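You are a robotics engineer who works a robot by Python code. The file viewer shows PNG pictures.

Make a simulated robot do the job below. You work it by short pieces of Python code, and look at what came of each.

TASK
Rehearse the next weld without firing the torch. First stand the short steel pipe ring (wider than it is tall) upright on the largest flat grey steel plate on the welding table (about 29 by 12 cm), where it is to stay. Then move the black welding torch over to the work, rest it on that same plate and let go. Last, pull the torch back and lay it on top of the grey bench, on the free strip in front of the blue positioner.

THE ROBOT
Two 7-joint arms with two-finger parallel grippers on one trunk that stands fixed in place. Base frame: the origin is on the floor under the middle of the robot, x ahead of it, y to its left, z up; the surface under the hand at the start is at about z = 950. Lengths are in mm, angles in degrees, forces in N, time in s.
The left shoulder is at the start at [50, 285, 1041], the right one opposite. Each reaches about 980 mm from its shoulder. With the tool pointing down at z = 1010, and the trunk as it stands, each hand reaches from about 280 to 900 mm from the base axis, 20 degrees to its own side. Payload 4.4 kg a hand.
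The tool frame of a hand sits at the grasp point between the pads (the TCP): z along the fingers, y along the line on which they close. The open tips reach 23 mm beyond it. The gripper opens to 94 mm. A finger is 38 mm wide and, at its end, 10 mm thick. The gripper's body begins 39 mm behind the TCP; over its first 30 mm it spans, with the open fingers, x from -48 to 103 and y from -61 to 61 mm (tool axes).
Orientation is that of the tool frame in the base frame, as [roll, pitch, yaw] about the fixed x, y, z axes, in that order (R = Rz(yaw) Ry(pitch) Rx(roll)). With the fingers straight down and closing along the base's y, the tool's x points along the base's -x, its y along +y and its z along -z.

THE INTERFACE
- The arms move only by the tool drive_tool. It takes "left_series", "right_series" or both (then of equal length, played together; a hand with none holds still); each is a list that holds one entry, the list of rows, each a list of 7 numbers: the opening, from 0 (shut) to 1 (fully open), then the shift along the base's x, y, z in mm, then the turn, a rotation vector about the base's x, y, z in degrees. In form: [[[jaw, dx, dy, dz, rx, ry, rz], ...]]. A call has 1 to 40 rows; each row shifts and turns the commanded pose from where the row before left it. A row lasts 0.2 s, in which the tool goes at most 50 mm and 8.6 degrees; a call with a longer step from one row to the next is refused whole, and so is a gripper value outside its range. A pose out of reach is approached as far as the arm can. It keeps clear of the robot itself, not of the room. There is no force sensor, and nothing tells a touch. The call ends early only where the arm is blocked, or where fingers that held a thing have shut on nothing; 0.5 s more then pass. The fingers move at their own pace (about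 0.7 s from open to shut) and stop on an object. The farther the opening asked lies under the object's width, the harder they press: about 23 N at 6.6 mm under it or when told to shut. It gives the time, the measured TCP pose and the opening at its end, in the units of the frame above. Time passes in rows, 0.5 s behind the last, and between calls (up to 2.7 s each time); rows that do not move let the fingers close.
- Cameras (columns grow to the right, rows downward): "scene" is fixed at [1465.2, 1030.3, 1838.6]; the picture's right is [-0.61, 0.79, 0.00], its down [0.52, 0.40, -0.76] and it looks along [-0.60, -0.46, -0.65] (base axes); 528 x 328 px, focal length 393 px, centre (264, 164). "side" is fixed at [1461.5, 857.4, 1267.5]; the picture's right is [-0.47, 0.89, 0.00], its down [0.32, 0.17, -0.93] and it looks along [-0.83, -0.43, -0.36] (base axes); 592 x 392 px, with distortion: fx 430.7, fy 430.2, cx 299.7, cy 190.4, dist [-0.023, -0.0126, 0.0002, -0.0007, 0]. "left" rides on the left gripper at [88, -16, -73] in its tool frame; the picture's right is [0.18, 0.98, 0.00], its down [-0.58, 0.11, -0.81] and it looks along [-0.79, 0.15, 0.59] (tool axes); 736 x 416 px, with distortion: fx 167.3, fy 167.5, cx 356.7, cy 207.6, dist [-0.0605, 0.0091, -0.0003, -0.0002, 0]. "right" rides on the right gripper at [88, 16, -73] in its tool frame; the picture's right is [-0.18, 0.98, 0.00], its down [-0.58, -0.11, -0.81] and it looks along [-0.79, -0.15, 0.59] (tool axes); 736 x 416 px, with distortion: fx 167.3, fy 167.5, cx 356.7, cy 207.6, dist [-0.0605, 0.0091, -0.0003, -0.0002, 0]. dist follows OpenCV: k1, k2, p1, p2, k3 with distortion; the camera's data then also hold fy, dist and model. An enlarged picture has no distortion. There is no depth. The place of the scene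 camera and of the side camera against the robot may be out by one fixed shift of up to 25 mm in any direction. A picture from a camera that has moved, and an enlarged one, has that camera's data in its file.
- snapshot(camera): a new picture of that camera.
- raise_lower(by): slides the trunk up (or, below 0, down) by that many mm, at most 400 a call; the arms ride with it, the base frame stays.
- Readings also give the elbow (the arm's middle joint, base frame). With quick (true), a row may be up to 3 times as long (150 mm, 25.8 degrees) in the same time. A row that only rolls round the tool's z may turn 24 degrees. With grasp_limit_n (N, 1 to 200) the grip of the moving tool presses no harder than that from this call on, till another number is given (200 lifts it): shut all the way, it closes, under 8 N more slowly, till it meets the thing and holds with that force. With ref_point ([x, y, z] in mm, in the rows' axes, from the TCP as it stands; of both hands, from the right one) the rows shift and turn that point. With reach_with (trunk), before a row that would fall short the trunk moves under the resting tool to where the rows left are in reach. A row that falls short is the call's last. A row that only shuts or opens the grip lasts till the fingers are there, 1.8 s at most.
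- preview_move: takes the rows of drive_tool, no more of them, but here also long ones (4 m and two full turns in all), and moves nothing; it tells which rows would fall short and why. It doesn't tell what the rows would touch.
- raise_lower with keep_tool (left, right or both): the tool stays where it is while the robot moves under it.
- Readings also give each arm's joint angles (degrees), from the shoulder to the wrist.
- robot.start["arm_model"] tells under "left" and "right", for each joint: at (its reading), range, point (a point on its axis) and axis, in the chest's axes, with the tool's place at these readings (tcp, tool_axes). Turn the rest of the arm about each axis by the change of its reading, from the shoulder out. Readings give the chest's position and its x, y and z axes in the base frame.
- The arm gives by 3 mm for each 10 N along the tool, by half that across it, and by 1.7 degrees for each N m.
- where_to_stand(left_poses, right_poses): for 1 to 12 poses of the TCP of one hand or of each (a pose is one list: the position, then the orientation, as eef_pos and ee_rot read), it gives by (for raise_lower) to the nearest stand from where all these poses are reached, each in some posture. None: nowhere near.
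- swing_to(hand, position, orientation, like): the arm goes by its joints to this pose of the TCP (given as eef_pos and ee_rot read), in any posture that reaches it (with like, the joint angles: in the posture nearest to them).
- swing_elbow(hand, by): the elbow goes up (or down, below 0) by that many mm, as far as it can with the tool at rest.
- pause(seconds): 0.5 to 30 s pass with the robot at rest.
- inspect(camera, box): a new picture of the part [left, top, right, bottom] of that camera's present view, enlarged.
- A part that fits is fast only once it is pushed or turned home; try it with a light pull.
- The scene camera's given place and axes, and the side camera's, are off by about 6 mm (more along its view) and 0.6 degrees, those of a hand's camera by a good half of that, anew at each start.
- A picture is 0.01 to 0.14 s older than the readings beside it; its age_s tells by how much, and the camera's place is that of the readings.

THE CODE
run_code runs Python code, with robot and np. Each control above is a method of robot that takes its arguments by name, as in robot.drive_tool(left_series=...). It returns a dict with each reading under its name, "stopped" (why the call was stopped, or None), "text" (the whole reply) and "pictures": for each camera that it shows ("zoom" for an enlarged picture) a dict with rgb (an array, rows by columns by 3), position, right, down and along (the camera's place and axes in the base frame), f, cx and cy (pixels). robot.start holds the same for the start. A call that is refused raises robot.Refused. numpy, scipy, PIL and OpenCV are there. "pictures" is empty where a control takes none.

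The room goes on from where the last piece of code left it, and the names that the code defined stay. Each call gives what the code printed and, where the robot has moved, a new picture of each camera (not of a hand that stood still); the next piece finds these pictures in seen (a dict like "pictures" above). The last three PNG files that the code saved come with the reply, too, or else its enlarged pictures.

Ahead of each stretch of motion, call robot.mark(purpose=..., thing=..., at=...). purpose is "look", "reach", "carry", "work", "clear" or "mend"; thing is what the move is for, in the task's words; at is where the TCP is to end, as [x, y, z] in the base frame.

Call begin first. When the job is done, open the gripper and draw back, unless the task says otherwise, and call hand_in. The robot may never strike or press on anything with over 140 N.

Request:
begin()

```text
The code runs in /workdir/runs/start0.
t: 0.0
left_eef_pos: [455.4, 530.6, 1160.4]
left_ee_rot: [-180.0, 0.0, -180.0]
left_finger_gap: 94.1
left_joint angles: [146.6, 74.1, -116.2, 101.1, 110.5, -115.2, 28.2]
left_elbow: [129.0, 682.7, 1149.1]
right_eef_pos: [507.4, 61.9, 1212.2]
right_ee_rot: [-180.0, 0.0, 179.9]
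right_finger_gap: 94.0
right_joint angles: [111.1, 3.6, -68.9, 77.8, -72.3, 115.2, -97.8]
right_elbow: [440.0, -292.1, 1198.1]
trunk travel left (down, up): [-120.0, 443.0]
chest position: [0.3, 0.4, 1041.4]
chest axes: [[1.0, 0.0, 0.0], [0.0, 1.0, 0.0], [0.0, 0.0, 1.0]]
at 0 s; pictures: scene, right, left, side
```

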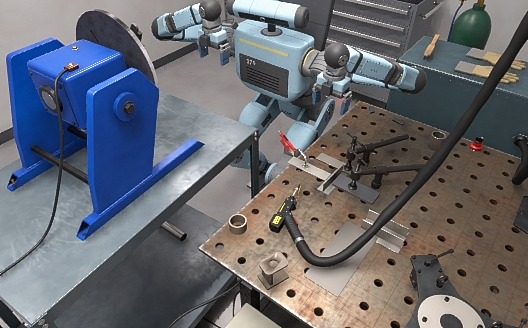

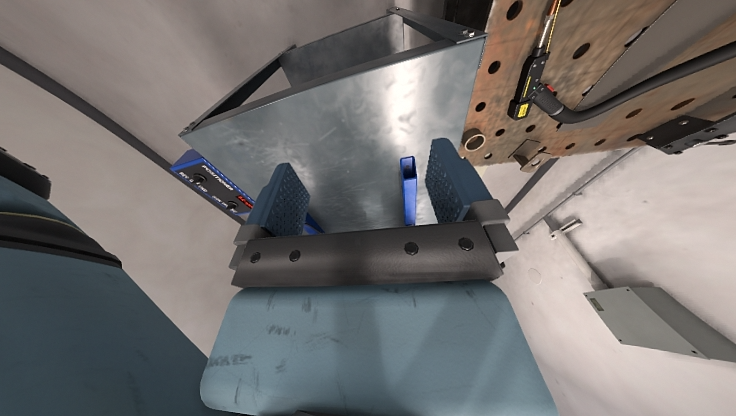

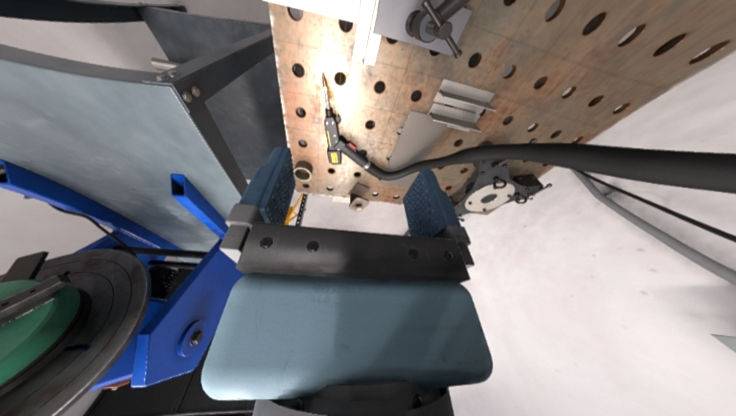

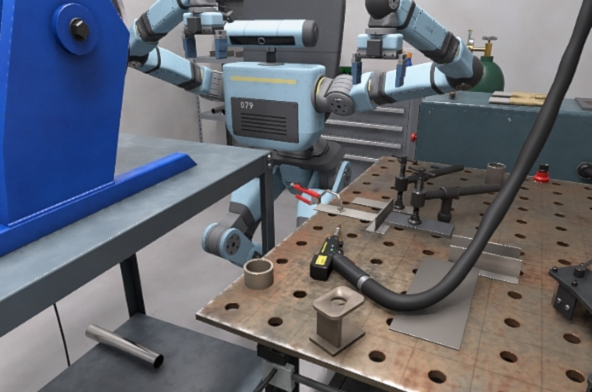

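```python
print(robot.start.keys())
print({k:v for k,v in robot.start.items() if k not in('pictures',)})
for c,p in robot.start['pictures'].items():
    print(c,{k:(v if k!='rgb' else v.shape) for k,v in p.items()})
z=robot.inspect(camera='scene',box=[190,130,430,300])
z2=robot.inspect(camera='side',box=[220,190,530,380])
z3=robot.inspect(camera='left',box=[270,50,510,230])
```

```text
dict_keys(['stopped', 'text', 't', 'left_eef_pos', 'left_ee_rot', 'left_finger_gap', 'left_joint angles', 'left_elbow', 'right_eef_pos', 'right_ee_rot', 'right_finger_gap', 'right_joint angles', 'right_elbow', 'trunk travel left (down, up)', 'chest position', 'chest axes', 'pictures', 'arm_model'])
{'stopped': None, 'text': 't: 0.0\nleft_eef_pos: [455.4, 530.6, 1160.4]\nleft_ee_rot: [-180.0, 0.0, -180.0]\nleft_finger_gap: 94.1\nleft_joint angles: [146.6, 74.1, -116.2, 101.1, 110.5, -115.2, 28.2]\nleft_elbow: [129.0, 682.7, 1149.1]\nright_eef_pos: [507.4, 61.9, 1212.2]\nright_ee_rot: [-180.0, 0.0, 179.9]\nright_finger_gap: 94.0\nright_joint angles: [111.1, 3.6, -68.9, 77.8, -72.3, 115.2, -97.8]\nright_elbow: [440.0, -292.1, 1198.1]\ntrunk travel left (down, up): [-120.0, 443.0]\nchest position: [0.3, 0.4, 1041.4]\nchest axes: [[1.0, 0.0, 0.0], [0.0, 1.0, 0.0], [0.0, 0.0, 1.0]]', 't': 0.0, 'left_eef_pos': [455.4, 530.6, 1160.4], 'left_ee_rot': [-180.0, 0.0, -180.0], 'left_finger_gap': 94.1, 'left_joint angles': [146.6, 74.1, -116.2, 101.1, 110.5, -115.2, 28.2], 'left_elbow': [129.0, 682.7, 1149.1], 'right_eef_pos': [507.4, 61.9, 1212.2], 'right_ee_rot': [-180.0, 0.0, 179.9], 'right_finger_gap': 94.0, 'right_joint angles': [111.1, 3.6, -68.9, 77.8, -72.3, 115.2, -97.8], 'right_elbow': [440.0, -292.1, 1198.1], 'trunk travel left (down, up)': [-120.0, 443.0], 'chest position': [0.3, 0.4, 1041.4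], 'chest axes': [[1.0, 0.0, 0.0], [0.0, 1.0, 0.0], [0.0, 0.0, 1.0]], 'arm_model': {'left': {'at': [146.63, 74.08, -116.15, 101.13, 110.51, -115.17, 28.17], 'range': [[-66.0, 170.0], [-23.0, 147.0], [-147.0, 147.0], [2.0, 144.0], [-164.0, 164.0], [-115.0, 115.0], [-172.0, 172.0]], 'point': [[50.0, 209.4, 0.0], [50.0, 285.0, 0.0], [69.0, 406.2, 28.9], [130.2, 684.0, 105.8], [238.6, 647.2, 166.6], [455.6, 531.0, 282.2], [455.6, 531.0, 227.2]], 'axis': [[0.0, -1.0, 0.0], [-0.8351, 0.0, 0.55], [-0.1509, -0.9616, -0.2291], [0.5165, 0.1209, -0.8477], [-0.7979, 0.4272, -0.4253], [-0.472, -0.8816, 0.0], [0.0, 0.0, 1.0]], 'slides': [False, False, False, False, False, False, False], 'tcp': [455.6, 531.0, 120.2], 'tool_axes': [[-1.0, -0.0001, 0.0], [-0.0001, 1.0, 0.0], [0.0, 0.0, -1.0]]}, 'right': {'at': [111.06, 3.56, -68.86, 77.79, -72.32, 115.16, -97.82], 'range': [[-66.0, 170.0], [-23.0, 147.0], [-147.0, 147.0], [2.0, 144.0], [-164.0, 164.0], [-115.0, 115.0], [-172.0, 172.0]], 'point': [[50.0, -209.4, 0.0], [50.0, -285.0, 0.0], [167.4, -292.8, 45.2], [439.7, -292.5, 157.7], [474.0, -182.9, 217.7], [507.5, 61.0, 333.3], [507.5, 61.0, 278.3]], 'axis': [[0.0, -1.0, 0.0], [0.3593, 0.0, -0.9332], [0.9314, -0.0621, 0.3586], [-0.356, -0.36, 0.8623], [0.1233, 0.8967, 0.4252], [-0.9907, 0.1362, 0.0], [0.0, 0.0001, -1.0]], 'slides': [False, False, False, False, False, False, False], 'tcp': [507.5, 61.0, 171.3], 'tool_axes': [[-1.0, 0.0001, 0.0], [0.0001, 1.0, 0.0001], [0.0, 0.0001, -1.0]]}}}
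scene {'position': array([1465.2, 1030.3, 1838.6]), 'right': array([-0.6094,  0.7929,  0.    ]), 'down': array([ 0.5175,  0.3978, -0.7576]), 'along': array([-0.6007, -0.4617, -0.6527]), 'f': 392.9, 'cx': 264.0, 'cy': 164.0, 'age_s': 0.081, 'rgb': (328, 528, 3)}
right {'position': array([ 419.4,   78.6, 1285.9]), 'right': array([0.1845, 0.9828, 0.0015]), 'down': array([ 0.5816, -0.1103,  0.806 ]), 'along': array([ 0.7923, -0.1479, -0.5919]), 'f': 167.3, 'cx': 356.7, 'cy': 207.6, 'fy': 167.5, 'dist': array([-0.0605,  0.0091, -0.0003, -0.0002,  0.    ]), 'model': 'radial', 'age_s': 0.091, 'rgb': (416, 736, 3)}
left {'position': array([ 367.9,  514.4, 1233.3]), 'right': array([-0.1851,  0.9827,  0.001 ]), 'down': array([0.5803, 0.1086, 0.8072]), 'along': array([ 0.7931,  0.1501, -0.5903]), 'f': 167.3, 'cx': 356.7, 'cy': 207.6, 'fy': 167.5, 'dist': array([-0.0605,  0.0091, -0.0003, -0.0002,  0.    ]), 'model': 'radial', 'age_s': 0.102, 'rgb': (416, 736, 3)}
side {'position': array([1461.5,  857.4, 1267.5]), 'right': array([-0.4651,  0.8853,  0.    ]), 'down': array([ 0.3187,  0.1674, -0.933 ]), 'along': array([-0.8259, -0.4339, -0.36  ]), 'f': 430.7, 'cx': 299.7, 'cy': 190.4, 'fy': 430.2, 'dist': array([-0.023 , -0.0126,  0.0002, -0.0007,  0.    ]), 'model': 'radial', 'age_s': 0.098, 'rgb': (392, 592, 3)}
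at 0 s; pictures: 002_zoom.png, 003_zoom.png, 004_zoom.png
```

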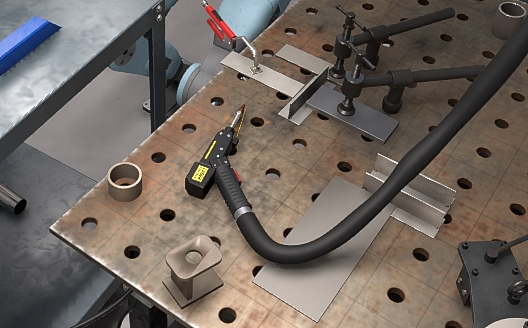

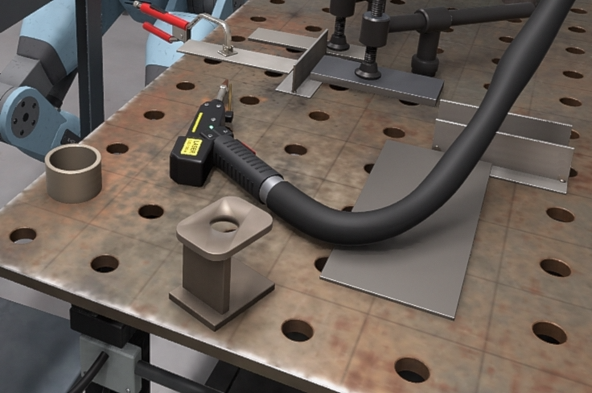

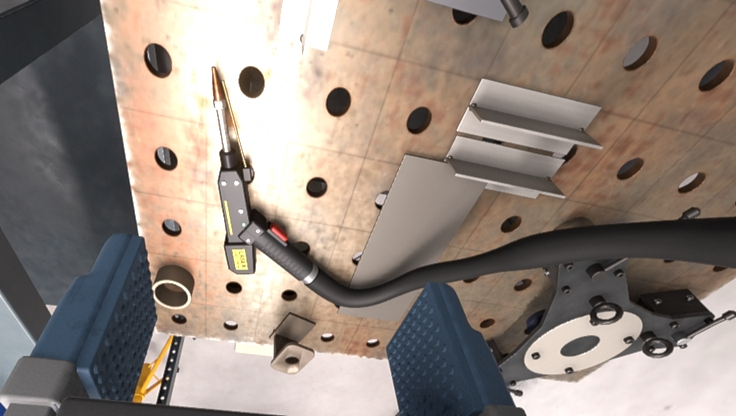

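```python
import cv2
from PIL import Image
from scipy.spatial.transform import Rotation as Rot
def ray(p,u,v):
    fx=p['f']; fy=p.get('fy',fx)
    K=np.array([[fx,0,p['cx']],[0,fy,p['cy']],[0,0,1.]])
    d=np.array(p.get('dist',np.zeros(5)),float)
    xy=cv2.undistortPointsIter(np.array([[[u,v]]],float),K,d,None,None,(3,100,1e-9))[0,0]
    r=xy[0]*np.array(p['right'])+xy[1]*np.array(p['down'])+np.array(p['along'])
    return np.array(p['position'],float), r/np.linalg.norm(r)
def onz(p,u,v,z):
    o,r=ray(p,u,v); return o+r*(z-o[2])/r[2]
def tri(*obs):
    A=np.zeros((3,3));b=np.zeros(3);rs=[]
    for p,u,v in obs:
        o,r=ray(p,u,v);M=np.eye(3)-np.outer(r,r);A+=M;b+=M@o;rs.append((o,M))
    x=np.linalg.solve(A,b)
    return x.round(1),[round(float(np.linalg.norm(M@(x-o))),1) for o,M in rs]
def proj(p,X):
    X=np.atleast_2d(np.array(X,float))-np.array(p['position'])
    c=np.stack([X@np.array(p['right']),X@np.array(p['down']),X@np.array(p['along'])],1)
    fx=p['f']; fy=p.get('fy',fx)
    K=np.array([[fx,0,p['cx']],[0,fy,p['cy']],[0,0,1.]])
    d=np.array(p.get('dist',np.zeros(5)),float)
    return cv2.projectPoints(c,np.zeros(3),np.zeros(3),K,d)[0][:,0]
def zoom(cam,box,name=None,s=2):
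    p=robot.inspect(camera=cam,box=box)['pictures']['zoom']
    if name:
        im=Image.fromarray(p['rgb']); im=im.resize((im.width*s,im.height*s),Image.LANCZOS); im.save(name)
        q=dict(p); q['rgb']=np.array(im); q['f']=p['f']*s
        if 'fy' in p: q['fy']=p['fy']*s
        q['cx']=(p['cx']+.5)*s-.5; q['cy']=(p['cy']+.5)*s-.5
        return q
    return p
S0=robot.start['pictures']
Zs=z['pictures']['zoom'];Zd=z2['pictures']['zoom'];Zl=z3['pictures']['zoom']
for p in (Zs,Zd,Zl): print({k:(v if k!='rgb' else v.shape) for k,v in p.items()})
print('ring top',tri((Zs,124,176),(Zd,73,158),(Zl,172,293)))
print('plate c1',tri((Zs,253,281),(Zd,320,278),(Zl,339,308)))
print('plate c2',tri((Zs,318,322),(Zd,455,317)))
print('plate c3',tri((Zs,335,176),(Zd,386,141),(Zl,405,154)))
print('tip',tri((Zs,245,104),(Zd,226,80),(Zl,214,66)))
print('table corner',tri((Zs,50,228),(S0['side'],196,314)))
a=zoom('scene',[400,100,528,180],'a.png')
b=zoom('side',[440,130,580,222],'b.png')
c=zoom('right',[380,0,620,190],'c.png')
```

```text
{'position': array([1465.2, 1030.3, 1838.6]), 'right': array([-0.6094,  0.7929,  0.    ]), 'down': array([ 0.5175,  0.3978, -0.7576]), 'along': array([-0.6007, -0.4617, -0.6527]), 'f': 758.0, 'cx': 175.2, 'cy': 65.6, 'age_s': 0.081, 'rgb': (328, 528, 3)}
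{'position': array([1461.5,  857.4, 1267.5]), 'right': array([-0.4651,  0.8853,  0.    ]), 'down': array([ 0.3187,  0.1674, -0.933 ]), 'along': array([-0.8259, -0.4339, -0.36  ]), 'f': 812.2, 'cx': 150.8, 'cy': 14.9, 'age_s': 0.098, 'rgb': (393, 592, 3)}
{'position': array([ 367.9,  514.4, 1233.3]), 'right': array([-0.1851,  0.9827,  0.001 ]), 'down': array([0.5803, 0.1086, 0.8072]), 'along': array([ 0.7931,  0.1501, -0.5903]), 'f': 355.7, 'cx': 287.8, 'cy': 365.7, 'age_s': 0.102, 'rgb': (416, 736, 3)}
ring top (array([798.4, 404. , 788.7]), [2.9, 5.5, 2.7])
plate c1 (array([818.7, 699.3, 749.4]), [4.2, 5.2, 1.1])
plate c2 (array([825.5, 824.1, 759.6]), [4.8, 4.8])
plate c3 (array([539.5, 698.6, 757. ]), [3.6, 5.4, 2.1])
tip (array([491.7, 463.5, 769.5]), [3.0, 5.0, 2.4])
table corner (array([937.6, 347.7, 736.6]), [3.6, 3.6])
at 0 s; pictures: a.png, b.png, c.png
```

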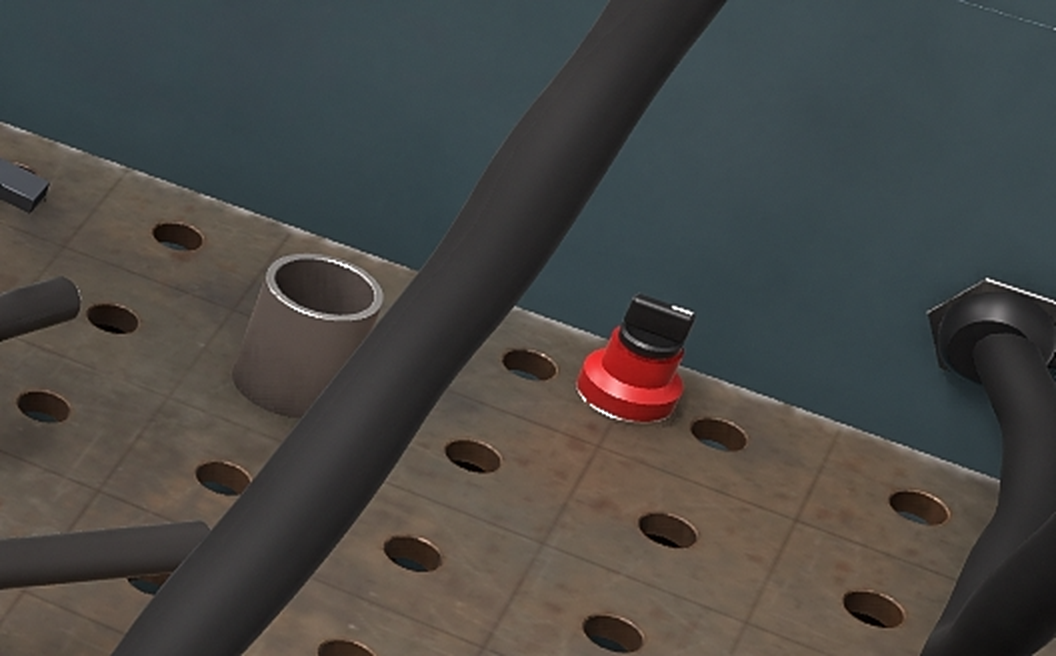

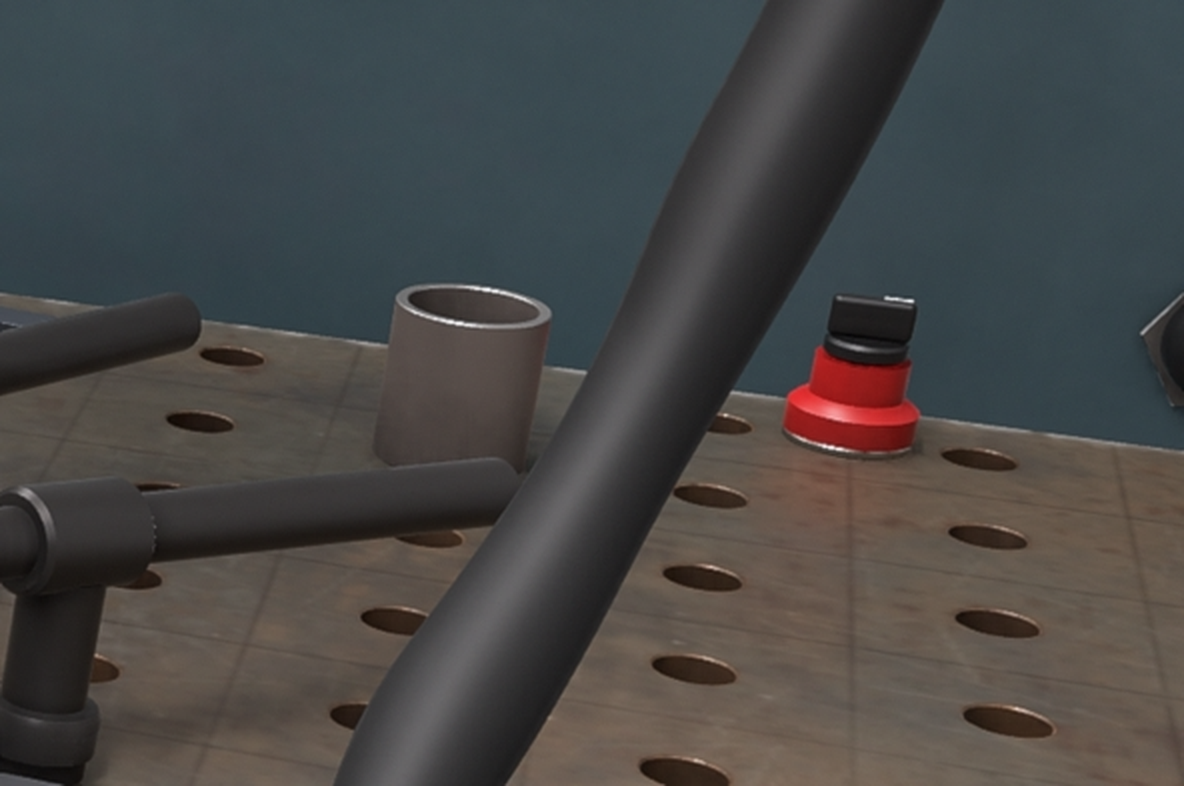

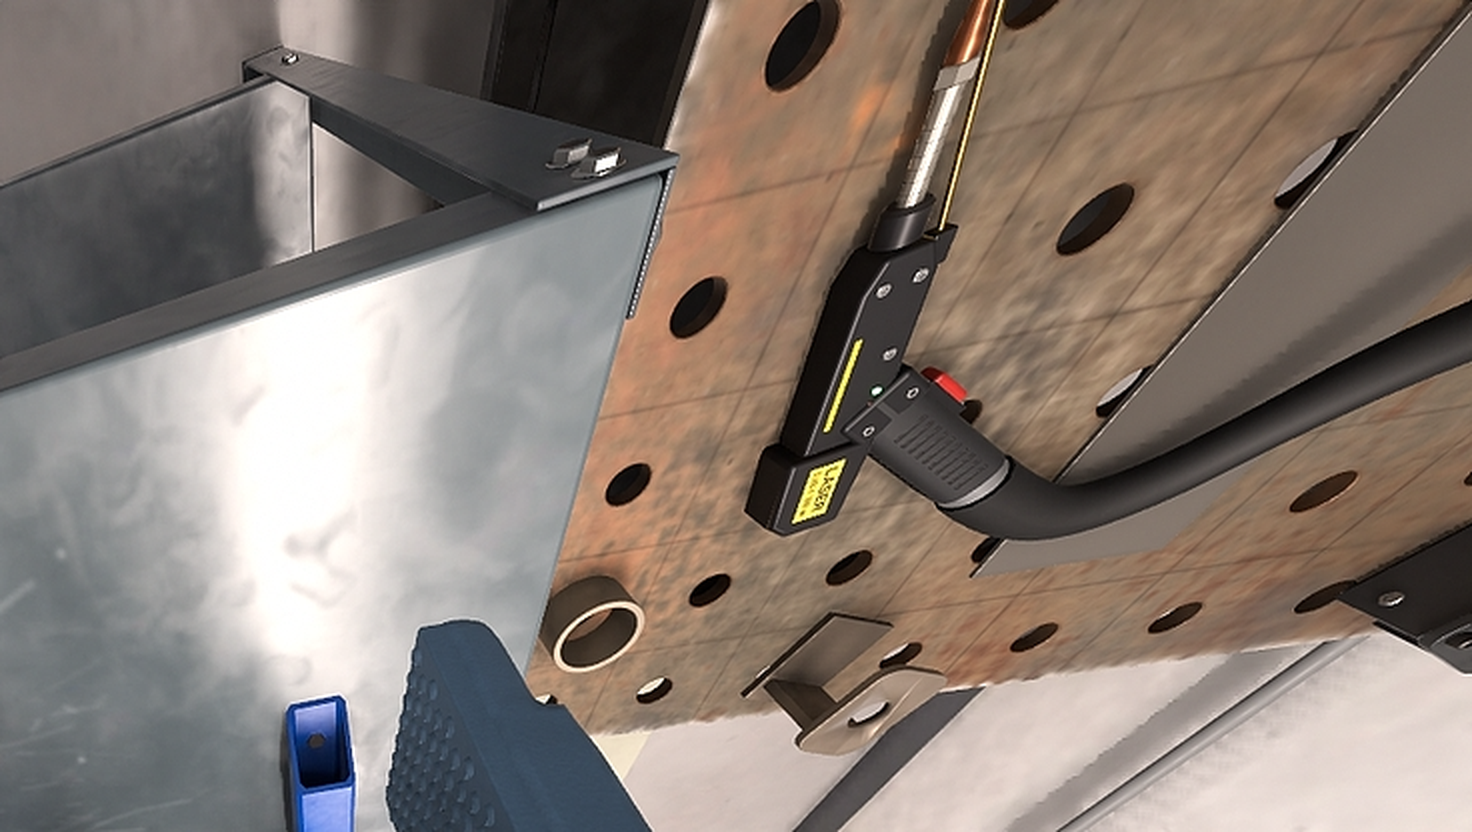

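```python
Zr=c
A=zoom('scene',[195,160,400,310],'a.png',s=3)
B=zoom('side',[190,205,500,392],'b.png',s=2)
C=zoom('left',[270,50,470,215],'c.png',s=2)
```

```text
at 0 s; pictures: a.png, b.png, c.png
```

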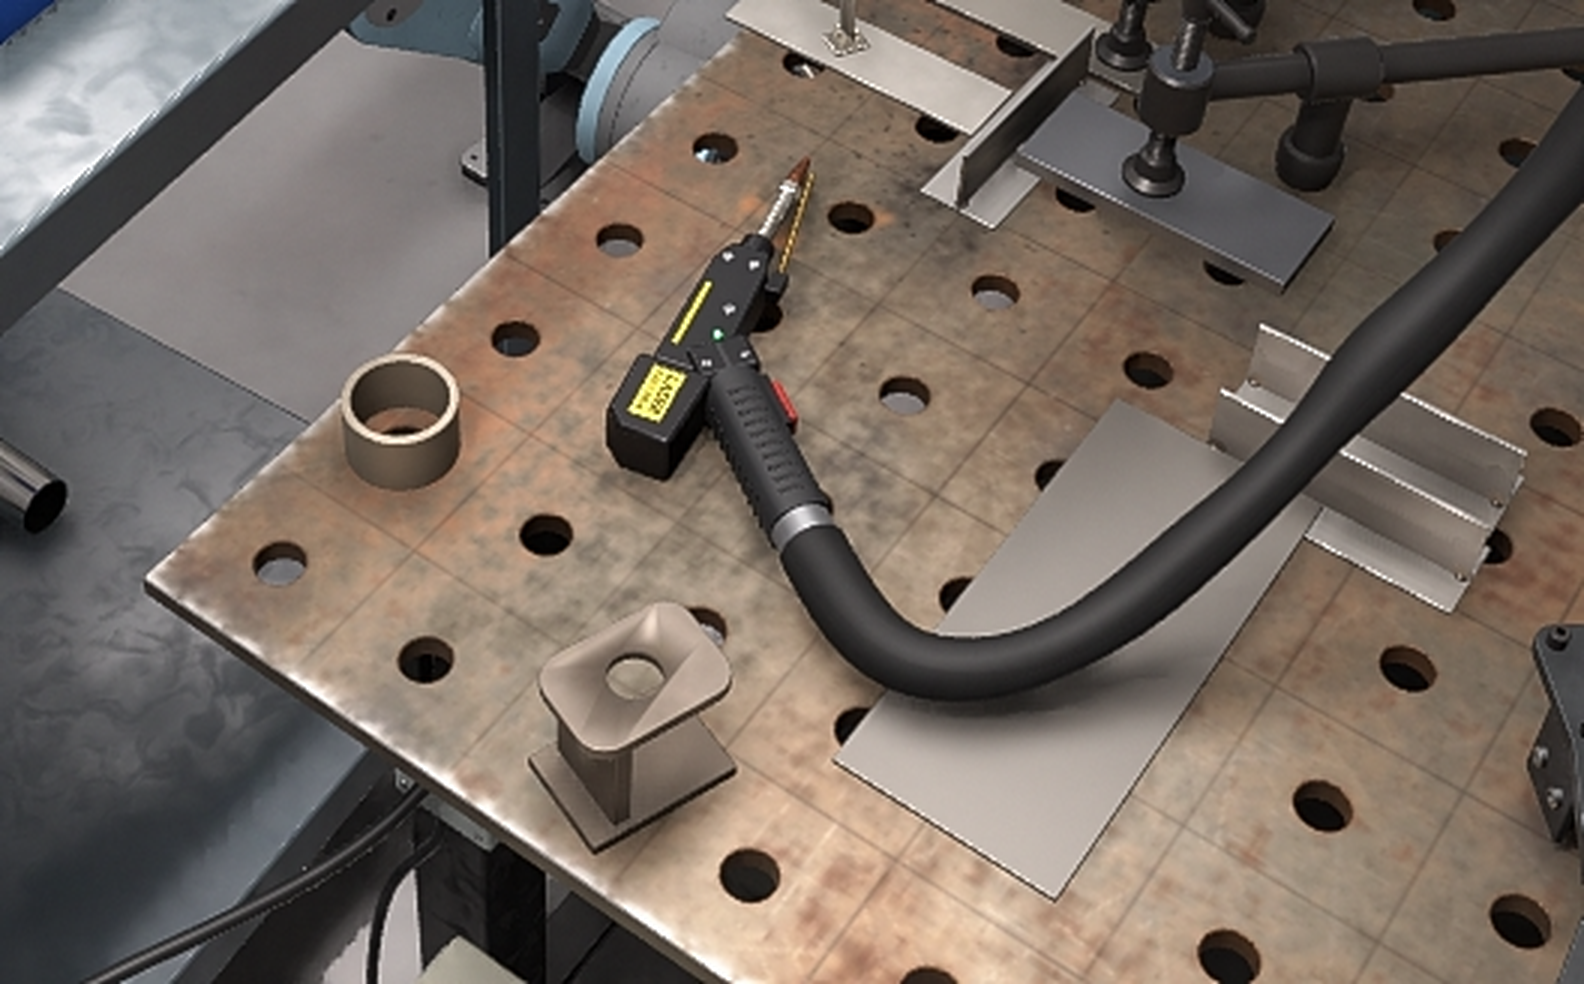

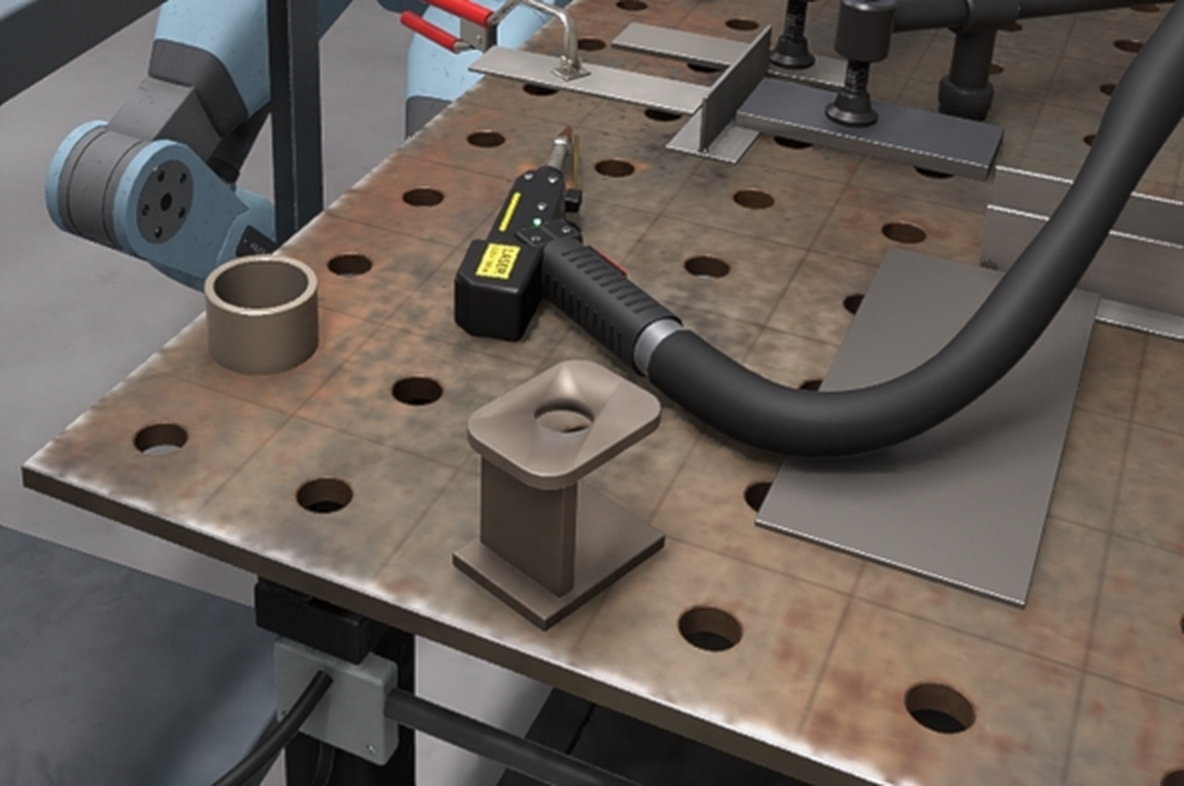

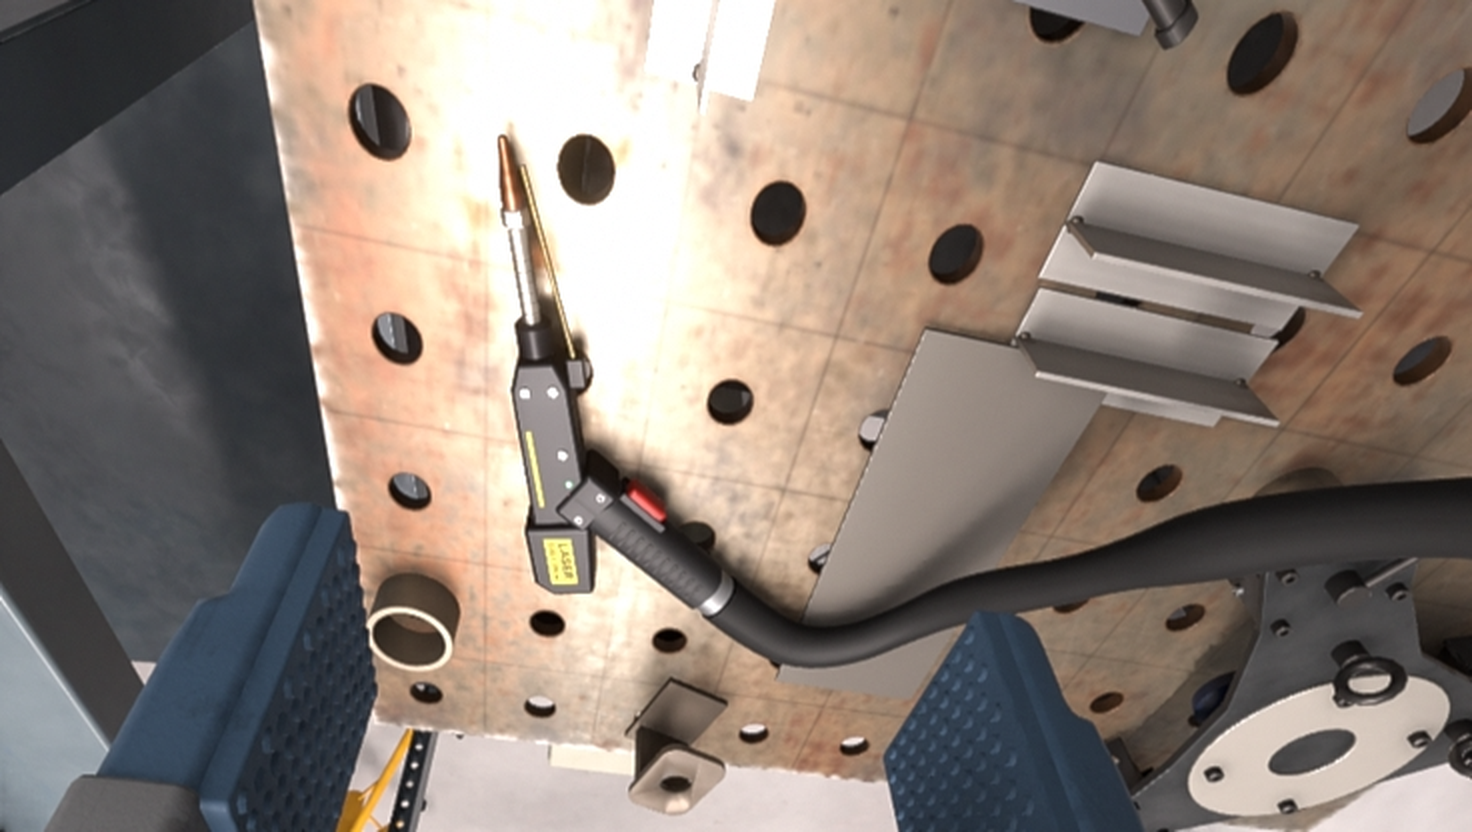

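```python
from scipy.optimize import least_squares
HA={(0,0):(280,563),(0,1):(426,660),(0,3):(750,875),(1,1):(546,535),(2,0):(515,339),(3,0):(619,240),(4,0):(715,148),(4,1):(851,218),(4,2):(995,292),(4,3):(1148,370),(3,2):(904,395),(1,5):(1228,957),(2,5):(1322,806),(3,5):(1407,669)}
HB={(0,0):(161,439),(0,1):(324,495),(0,3):(710,629),(0,4):(940,708),(1,1):(417,391),(2,0):(349,264),(3,0):(422,197),(4,0):(486,139),(4,1):(614,168),(4,2):(753,199),(4,3):(904,233),(3,2):(707,267)}
HC={(4,0):(380,121),(4,1):(586,169),(4,2):(778,213),(4,3):(955,254),(3,0):(397,338),(3,2):(730,401),(2,0):(410,491),(1,1):(547,623),(1,2):(669,640),(0,0):(426,693),(0,1):(540,706),(0,3):(753,733),(0,4):(854,745),(3,5):(1159,483)}
for n,P,H in (('A',A,HA),('B',B,HB),('C',C,HC)):
    print(n,[(k,onz(P,*v,750)[:2].round().tolist()) for k,v in H.items()])
for uv in [(803,43),(698,307),(628,484),(710,590),(849,567),(1095,218),(654,690),(1034,637),(1175,617),(1324,491),(900,656)]:
    print(uv,onz(Zr,*uv,750).round())
```

```text
A [((0, 0), [896.0, 400.0]), ((0, 1), [896.0, 499.0]), ((0, 3), [895.0, 697.0]), ((1, 1), [797.0, 499.0]), ((2, 0), [698.0, 399.0]), ((3, 0), [600.0, 399.0]), ((4, 0), [500.0, 399.0]), ((4, 1), [501.0, 498.0]), ((4, 2), [501.0, 597.0]), ((4, 3), [500.0, 695.0]), ((3, 2), [599.0, 597.0]), ((1, 5), [797.0, 893.0]), ((2, 5), [698.0, 893.0]), ((3, 5), [600.0, 893.0])]
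B [((0, 0), [899.0, 412.0]), ((0, 1), [899.0, 510.0]), ((0, 3), [898.0, 707.0]), ((0, 4), [898.0, 806.0]), ((1, 1), [800.0, 510.0]), ((2, 0), [700.0, 410.0]), ((3, 0), [602.0, 409.0]), ((4, 0), [502.0, 409.0]), ((4, 1), [502.0, 508.0]), ((4, 2), [501.0, 607.0]), ((4, 3), [501.0, 706.0]), ((3, 2), [601.0, 608.0])]
C [((4, 0), [504.0, 401.0]), ((4, 1), [504.0, 500.0]), ((4, 2), [504.0, 599.0]), ((4, 3), [505.0, 698.0]), ((3, 0), [604.0, 400.0]), ((3, 2), [604.0, 599.0]), ((2, 0), [703.0, 400.0]), ((1, 1), [804.0, 500.0]), ((1, 2), [803.0, 599.0]), ((0, 0), [904.0, 400.0]), ((0, 1), [903.0, 500.0]), ((0, 3), [903.0, 698.0]), ((0, 4), [902.0, 798.0]), ((3, 5), [604.0, 897.0])]
(803, 43) [493. 413. 750.]
(698, 307) [594. 413. 750.]
(628, 484) [695. 413. 750.]
(710, 590) [796. 516. 750.]
(849, 567) [795. 617. 750.]
(1095, 218) [593. 616. 750.]
(654, 690) [896. 515. 750.]
(1034, 637) [898. 823. 750.]
(1175, 617) [898. 926. 750.]
(1324, 491) [796. 926. 750.]
(900, 656) [897. 720. 750.]
at 0 s; pictures: none, as the robot has not moved
```

```python
HR={(4,0):(803,43),(3,0):(698,307),(2,0):(628,484),(1,1):(710,590),(1,2):(849,567),(3,2):(1095,218),(0,1):(654,690),(0,4):(1034,637),(0,5):(1175,617),(1,5):(1324,491),(0,3):(900,656)}
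def adj(p,e):
    # e: shift(3) and rotvec deg(3) in the camera's axes
    M=np.stack([p['right'],p['down'],p['along']],1).astype(float)
    M2=M@Rot.from_rotvec(np.radians(e[3:6])).as_matrix()
    q=dict(p);q['position']=np.array(p['position'])+M@e[:3];q['right'],q['down'],q['along']=M2.T
    return q
def hole(g,k):
    c,s=np.cos(np.radians(g[3])),np.sin(np.radians(g[3]))
    a,b=-100*k[0],100*k[1]
    return np.array([g[0]+c*a-s*b,g[1]+s*a+c*b,g[2]])
cams=['scene','side','left','right']
OBS=[('scene',A,HA),('side',B,HB),('left',C,HC),('right',Zr,HR)]
def fit():
    def res(x):
        g=x[:4];r=[]
        for cam,P,H in OBS:
            i=cams.index(cam);q=adj(P,x[4+6*i:10+6*i])
            r+=list(((proj(q,[hole(g,k) for k in H])-np.array(list(H.values())))/1.2).ravel())
        for i,cam in enumerate(cams):
            e=x[4+6*i:10+6*i]
            r+=list(e[:3]/(12 if i<2 else 2.2))+list(e[3:]/(0.45 if i<2 else .25))
        return np.array(r)
    s=least_squares(res,np.r_[900,405,748,0,np.zeros(24)])
    cov=np.linalg.inv(s.jac.T@s.jac)
    print('grid',s.x[:4].round(2),'+-',np.sqrt(np.diag(cov))[:4].round(2),'rms',np.sqrt(np.mean(s.fun[:-24]**2))*1.2)
    E={c:s.x[4+6*i:10+6*i] for i,c in enumerate(cams)}
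    for c in cams: print(c,E[c].round(2))
    return s.x[:4],E
G,E=fit()
a_,b_,c_,r_=adj(A,E['scene']),adj(B,E['side']),adj(C,E['left']),adj(Zr,E['right'])
print('ring top',tri((a_,401,399),(b_,261,284),(c_,410,637),(r_,598,636)))
print('tip',tri((a_,807,158),(b_,569,127),(c_,502,136)))
print('led',tri((a_,718,334),(b_,537,222),(c_,569,484),(r_,877,391)))
print('screw f1',tri((a_,728,257),(b_,529,176),(c_,525,393),(r_,883,290)))
print('screw f2',tri((a_,754,265),(b_,553,180),(c_,553,393),(r_,921,275)))
print('screw m',tri((a_,729,309),(b_,542,206),(c_,562,456),(r_,890,354)))
print('screw h1',tri((a_,706,363),(b_,535,238),(c_,578,520),(r_,868,431)))
print('screw h2',tri((a_,745,354),(b_,566,231),(c_,600,498),(r_,912,392)))
print('label',tri((a_,657,393),(b_,496,261),(c_,560,561),(r_,818,492)))
print('trigger',tri((a_,785,402),(c_,646,501),(r_,945,386)))
print('collar',tri((a_,803,530),(b_,657,347),(c_,716,595),(r_,975,485)))
print('plate c1',tri((a_,835,762),(b_,756,521),(c_,777,679),(r_,971,576)))
print('plate c2',tri((a_,1055,898),(b_,1024,602)))
print('plate c3',tri((a_,1118,400),(b_,891,247),(c_,926,328)))
print('holder top',tri((a_,635,676),(b_,563,416),(c_,675,783),(r_,868,712)))
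```

```text
grid [8.9889e+02 4.0225e+02 7.4849e+02 2.0000e-02] +- [1.76 2.04 1.84 0.14] rms 0.3541423378209953
scene [-2.090e+00 -3.680e+00 -1.938e+01 -1.500e-01  1.700e-01  1.000e-02]
side [-6.61 -5.13 -6.29 -0.15  0.08  0.17]
left [ 1.96 -0.46 -4.56  0.22  0.16  0.07]
right [-0.56 -0.22  4.9  -0.25 -0.58 -0.28]
ring top (array([798. , 402.4, 787.4]), [0.1, 0.6, 0.8, 0.4])
tip (array([488.5, 462.4, 767.3]), [0.3, 0.3, 0.1])
led (array([651.9, 509.3, 783.1]), [0.4, 0.4, 0.3, 0.4])
screw f1 (array([599. , 479.7, 782.9]), [0.1, 0.4, 0.3, 0.3])
screw f2 (array([595.8, 495.5, 783. ]), [0.5, 0.5, 0.4, 0.2])
screw m (array([632.8, 503.8, 783.6]), [0.2, 0.3, 0.5, 0.2])
screw h1 (array([674.7, 517.5, 785.3]), [0.1, 0.1, 0.1, 0.1])
screw h2 (array([656.3, 530.1, 784.5]), [0.8, 0.3, 0.6, 0.1])
label (array([709.3, 508.6, 785.5]), [0.6, 0.8, 0.3, 0.5])
trigger (array([662. , 560.6, 771.2]), [1.4, 0.5, 1.0])
collar (array([730.3, 620.1, 773.5]), [1.1, 4.6, 4.3, 2.4])
plate c1 (array([823.3, 701.1, 751.4]), [0.7, 1.0, 0.7, 0.6])
plate c2 (array([824.4, 824.4, 754.5]), [0.2, 0.2])
plate c3 (array([534.2, 700.9, 755.3]), [0.5, 0.5, 0.6])
holder top (array([886.3, 623.8, 827.2]), [0.7, 0.6, 0.6, 0.8])
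at 0 s; pictures: none, as the robot has not moved
```

```python
def up(p,s,name=None):
    im=Image.fromarray(p['rgb']); im=im.resize((im.width*s,im.height*s),Image.LANCZOS)
    if name: im.save(name)
    q=dict(p); q['rgb']=np.array(im); q['f']=p['f']*s
    if 'fy' in p: q['fy']=p['fy']*s
    q['cx']=(p['cx']+.5)*s-.5; q['cy']=(p['cy']+.5)*s-.5
    return q
sc0=adj(up(S0['scene'],3,'a.png'),E['scene'])
sd0=adj(up(S0['side'],2,'b.png'),E['side'])
lf0=adj(up(S0['left'],2,'c.png'),E['left'])
rt0=adj(up(S0['right'],2),E['right'])
```

```text
at 0 s; pictures: a.png, b.png, c.png
```

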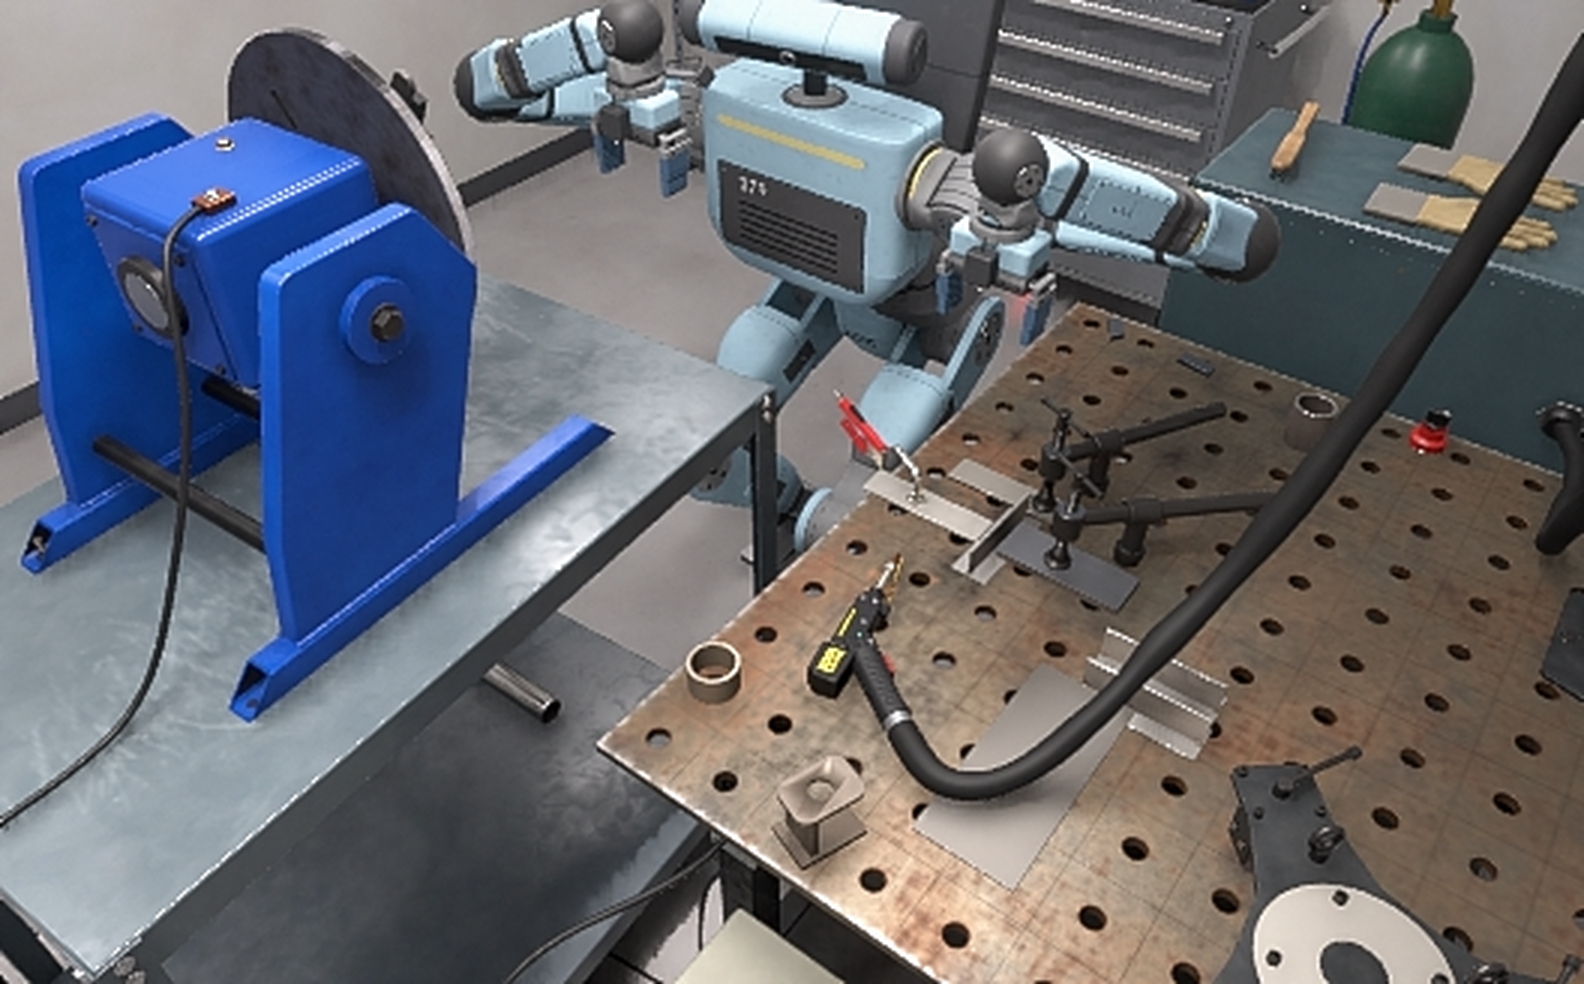

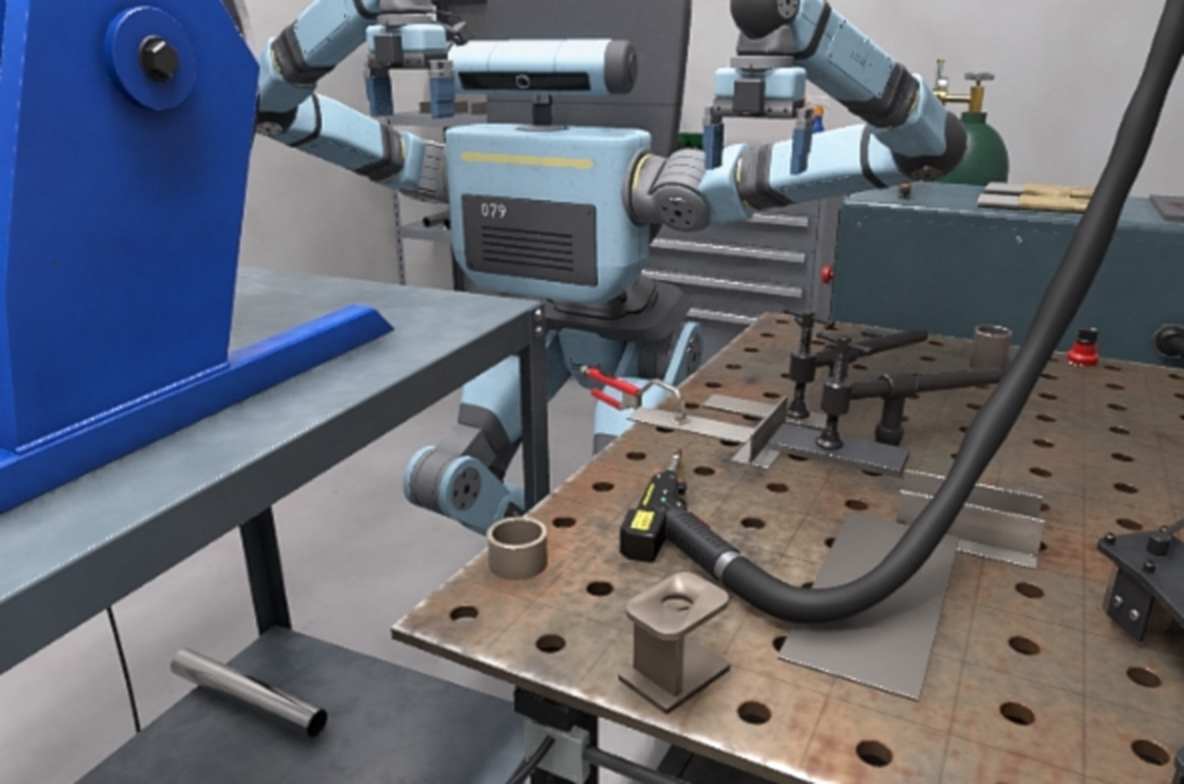

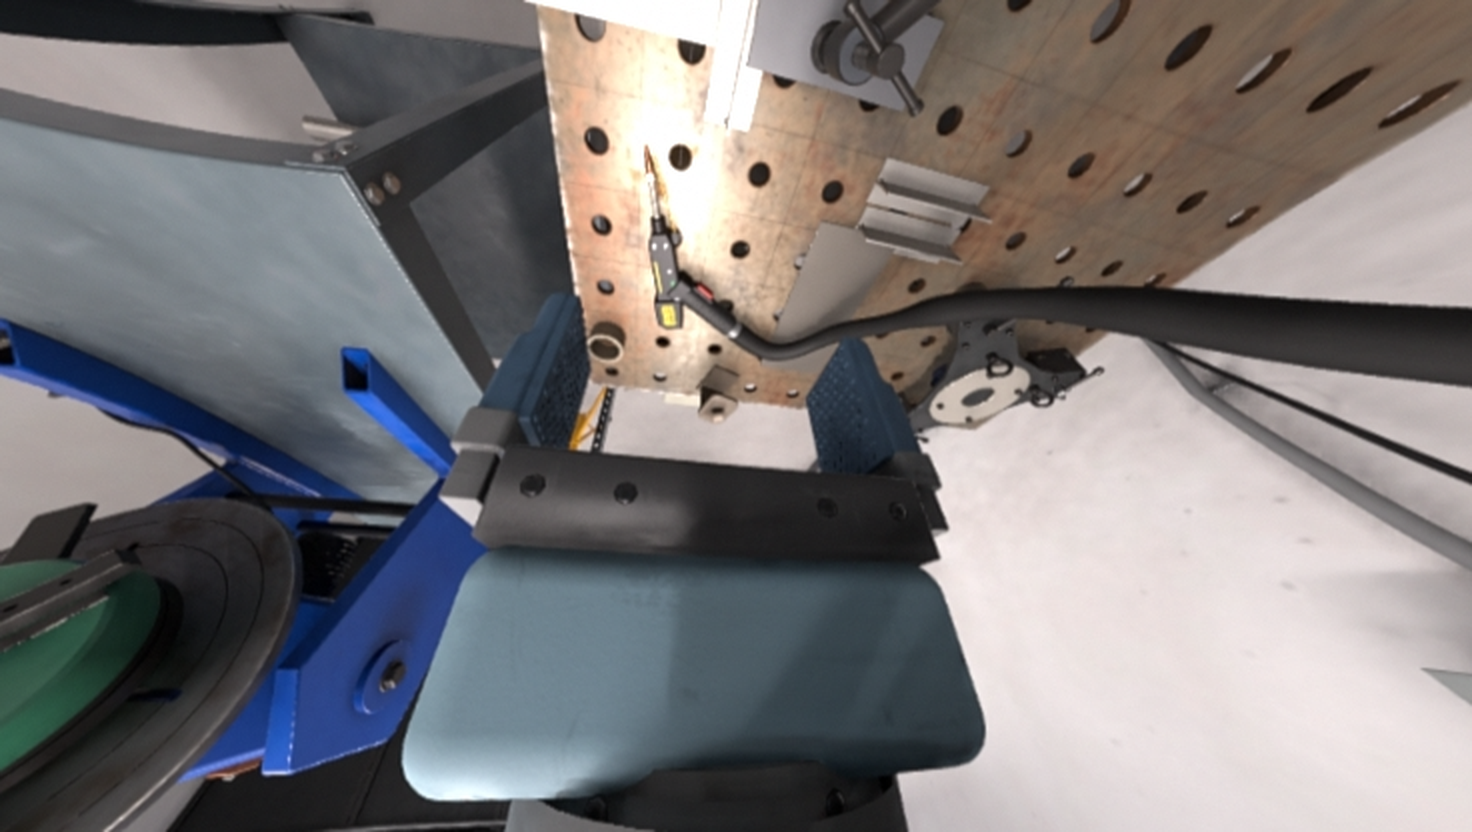

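```python
def dens(pts,n=40):
    pts=np.array(pts,float);return np.concatenate([np.linspace(a,b,n,endpoint=False) for a,b in zip(pts[:-1],pts[1:])]+[pts[-1:]])
def curve(p1,c1,others):
    out=[]
    for uv in c1:
        o,r=ray(p1,*uv);X=o+np.arange(200,2500,2.)[:,None]*r
        d=np.zeros(len(X));ds=[]
        for p2,c2 in others:
            D=dens(c2,15);rs=np.array([ray(p2,*w)[1] for w in D]);V=X-p2['position']
            dd=np.sqrt(np.maximum((V**2).sum(1)-((V@rs.T).max(1))**2,0));d+=dd**2;ds.append(dd)
        i=d.argmin();out.append(X[i]);print(uv,X[i].round(),[round(x[i],1) for x in ds])
    return np.array(out)
hs=[(897,720),(920,760),(960,783),(1010,775),(1060,745),(1110,697),(1170,635),(1230,572),(1290,505),(1360,418),(1430,318),(1500,205),(1550,120),(1584,70)]
hd=[(725,565),(765,592),(815,606),(865,590),(910,552),(950,500),(985,435),(1030,355),(1075,270),(1120,170),(1160,70),(1182,10)]
hl=[(735,333),(760,348),(785,351),(830,334),(880,324),(950,305),(1020,303),(1100,307),(1200,318),(1300,330),(1400,341),(1470,347)]
hose0=curve(sd0,hd,[(sc0,hs),(lf0,hl)])
print('bench corner',tri((sc0,768,388),(sd0,538,303),(lf0,345,172),(r_,668,172)))
print('foot tip top',tri((sc0,578,414),(sd0,352,305),(lf0,342,391),(r_,298,788)),tri((sc0,614,432),(sd0,394,328),(lf0,366,348),(r_,342,697)))
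print('other foot',onz(lf0,8,322,950))
for uv in [(360,270),(600,170),(800,108),(970,70)]: print(onz(rt0,*uv,950).round())
print(onz(sc0,480,275,950),onz(sc0,95,975,950))
Image.fromarray(rt0['rgb']).save('a.png')
def ortho(p,z,x0,x1,y0,y1,s=1.5,name=None,step=100):
    # picture: up = +x, left = +y
    xs=np.arange(x1,x0,-1/s);ys=np.arange(y1,y0,-1/s)
    XX,YY=np.meshgrid(xs,ys,indexing='ij')
    uv=proj(p,np.stack([XX.ravel(),YY.ravel(),np.full(XX.size,z)],1)).reshape(*XX.shape,2).astype(np.float32)
    im=cv2.remap(p['rgb'],uv[...,0],uv[...,1],cv2.INTER_LINEAR).copy()
    for x in range(int(np.ceil(x0/step))*step,int(x1),step):
        r=int((x1-x)*s);cv2.line(im,(0,r),(im.shape[1],r),(0,255,0),1);cv2.putText(im,f'x{x}',(2,r-2),0,.45,(0,255,0))
    for y in range(int(np.ceil(y0/step))*step,int(y1),step):
        c=int((y1-y)*s);cv2.line(im,(c,0),(c,im.shape[0]),(0,255,0),1);cv2.putText(im,f'y{y}',(c+2,12),0,.45,(0,255,0))
    if name: Image.fromarray(im).save(name)
    return im
ortho(rt0,950,300,900,-500,350,1.2,'b.png');ortho(sc0,752,300,960,330,1000,1.4,'c.png');
```

```text
(725, 565) [734. 615. 774.] [np.float64(5.9), np.float64(10.2)]
(765, 592) [755. 665. 770.] [np.float64(0.6), np.float64(0.3)]
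(815, 606) [757. 715. 771.] [np.float64(2.1), np.float64(2.1)]
(865, 590) [724. 755. 781.] [np.float64(1.1), np.float64(2.2)]
(910, 552) [673. 786. 805.] [np.float64(0.4), np.float64(0.3)]
(950, 500) [620. 812. 844.] [np.float64(4.1), np.float64(0.8)]
(985, 435) [551. 832. 893.] [np.float64(2.4), np.float64(1.3)]
(1030, 355) [485. 861. 967.] [np.float64(2.1), np.float64(1.1)]
(1075, 270) [ 429.  890. 1051.] [np.float64(1.9), np.float64(0.7)]
(1120, 170) [ 395.  916. 1156.] [np.float64(3.3), np.float64(41.1)]
(1160, 70) [ 397.  934. 1257.] [np.float64(4.6), np.float64(143.4)]
(1182, 10) [ 409.  942. 1314.] [np.float64(5.2), np.float64(200.0)]
bench corner (array([494.5, 250.4, 946.1]), [3.6, 2.2, 3.0, 3.8])
foot tip top (array([724.8, 131.3, 987.6]), [2.2, 1.7, 0.9, 0.6]) (array([689.1, 159.1, 951.1]), [2.6, 1.1, 2.4, 1.9])
other foot [ 715.90565865 -197.35157218  950.        ]
[ 530. -349.  950.]
[502. -41. 950.]
[492. 128. 950.]
[489. 250. 950.]
[ 536.26030489 -267.36233515  950.        ] [1449.00250738  318.73236802  950.        ]
at 0 s; pictures: a.png, b.png, c.png
```

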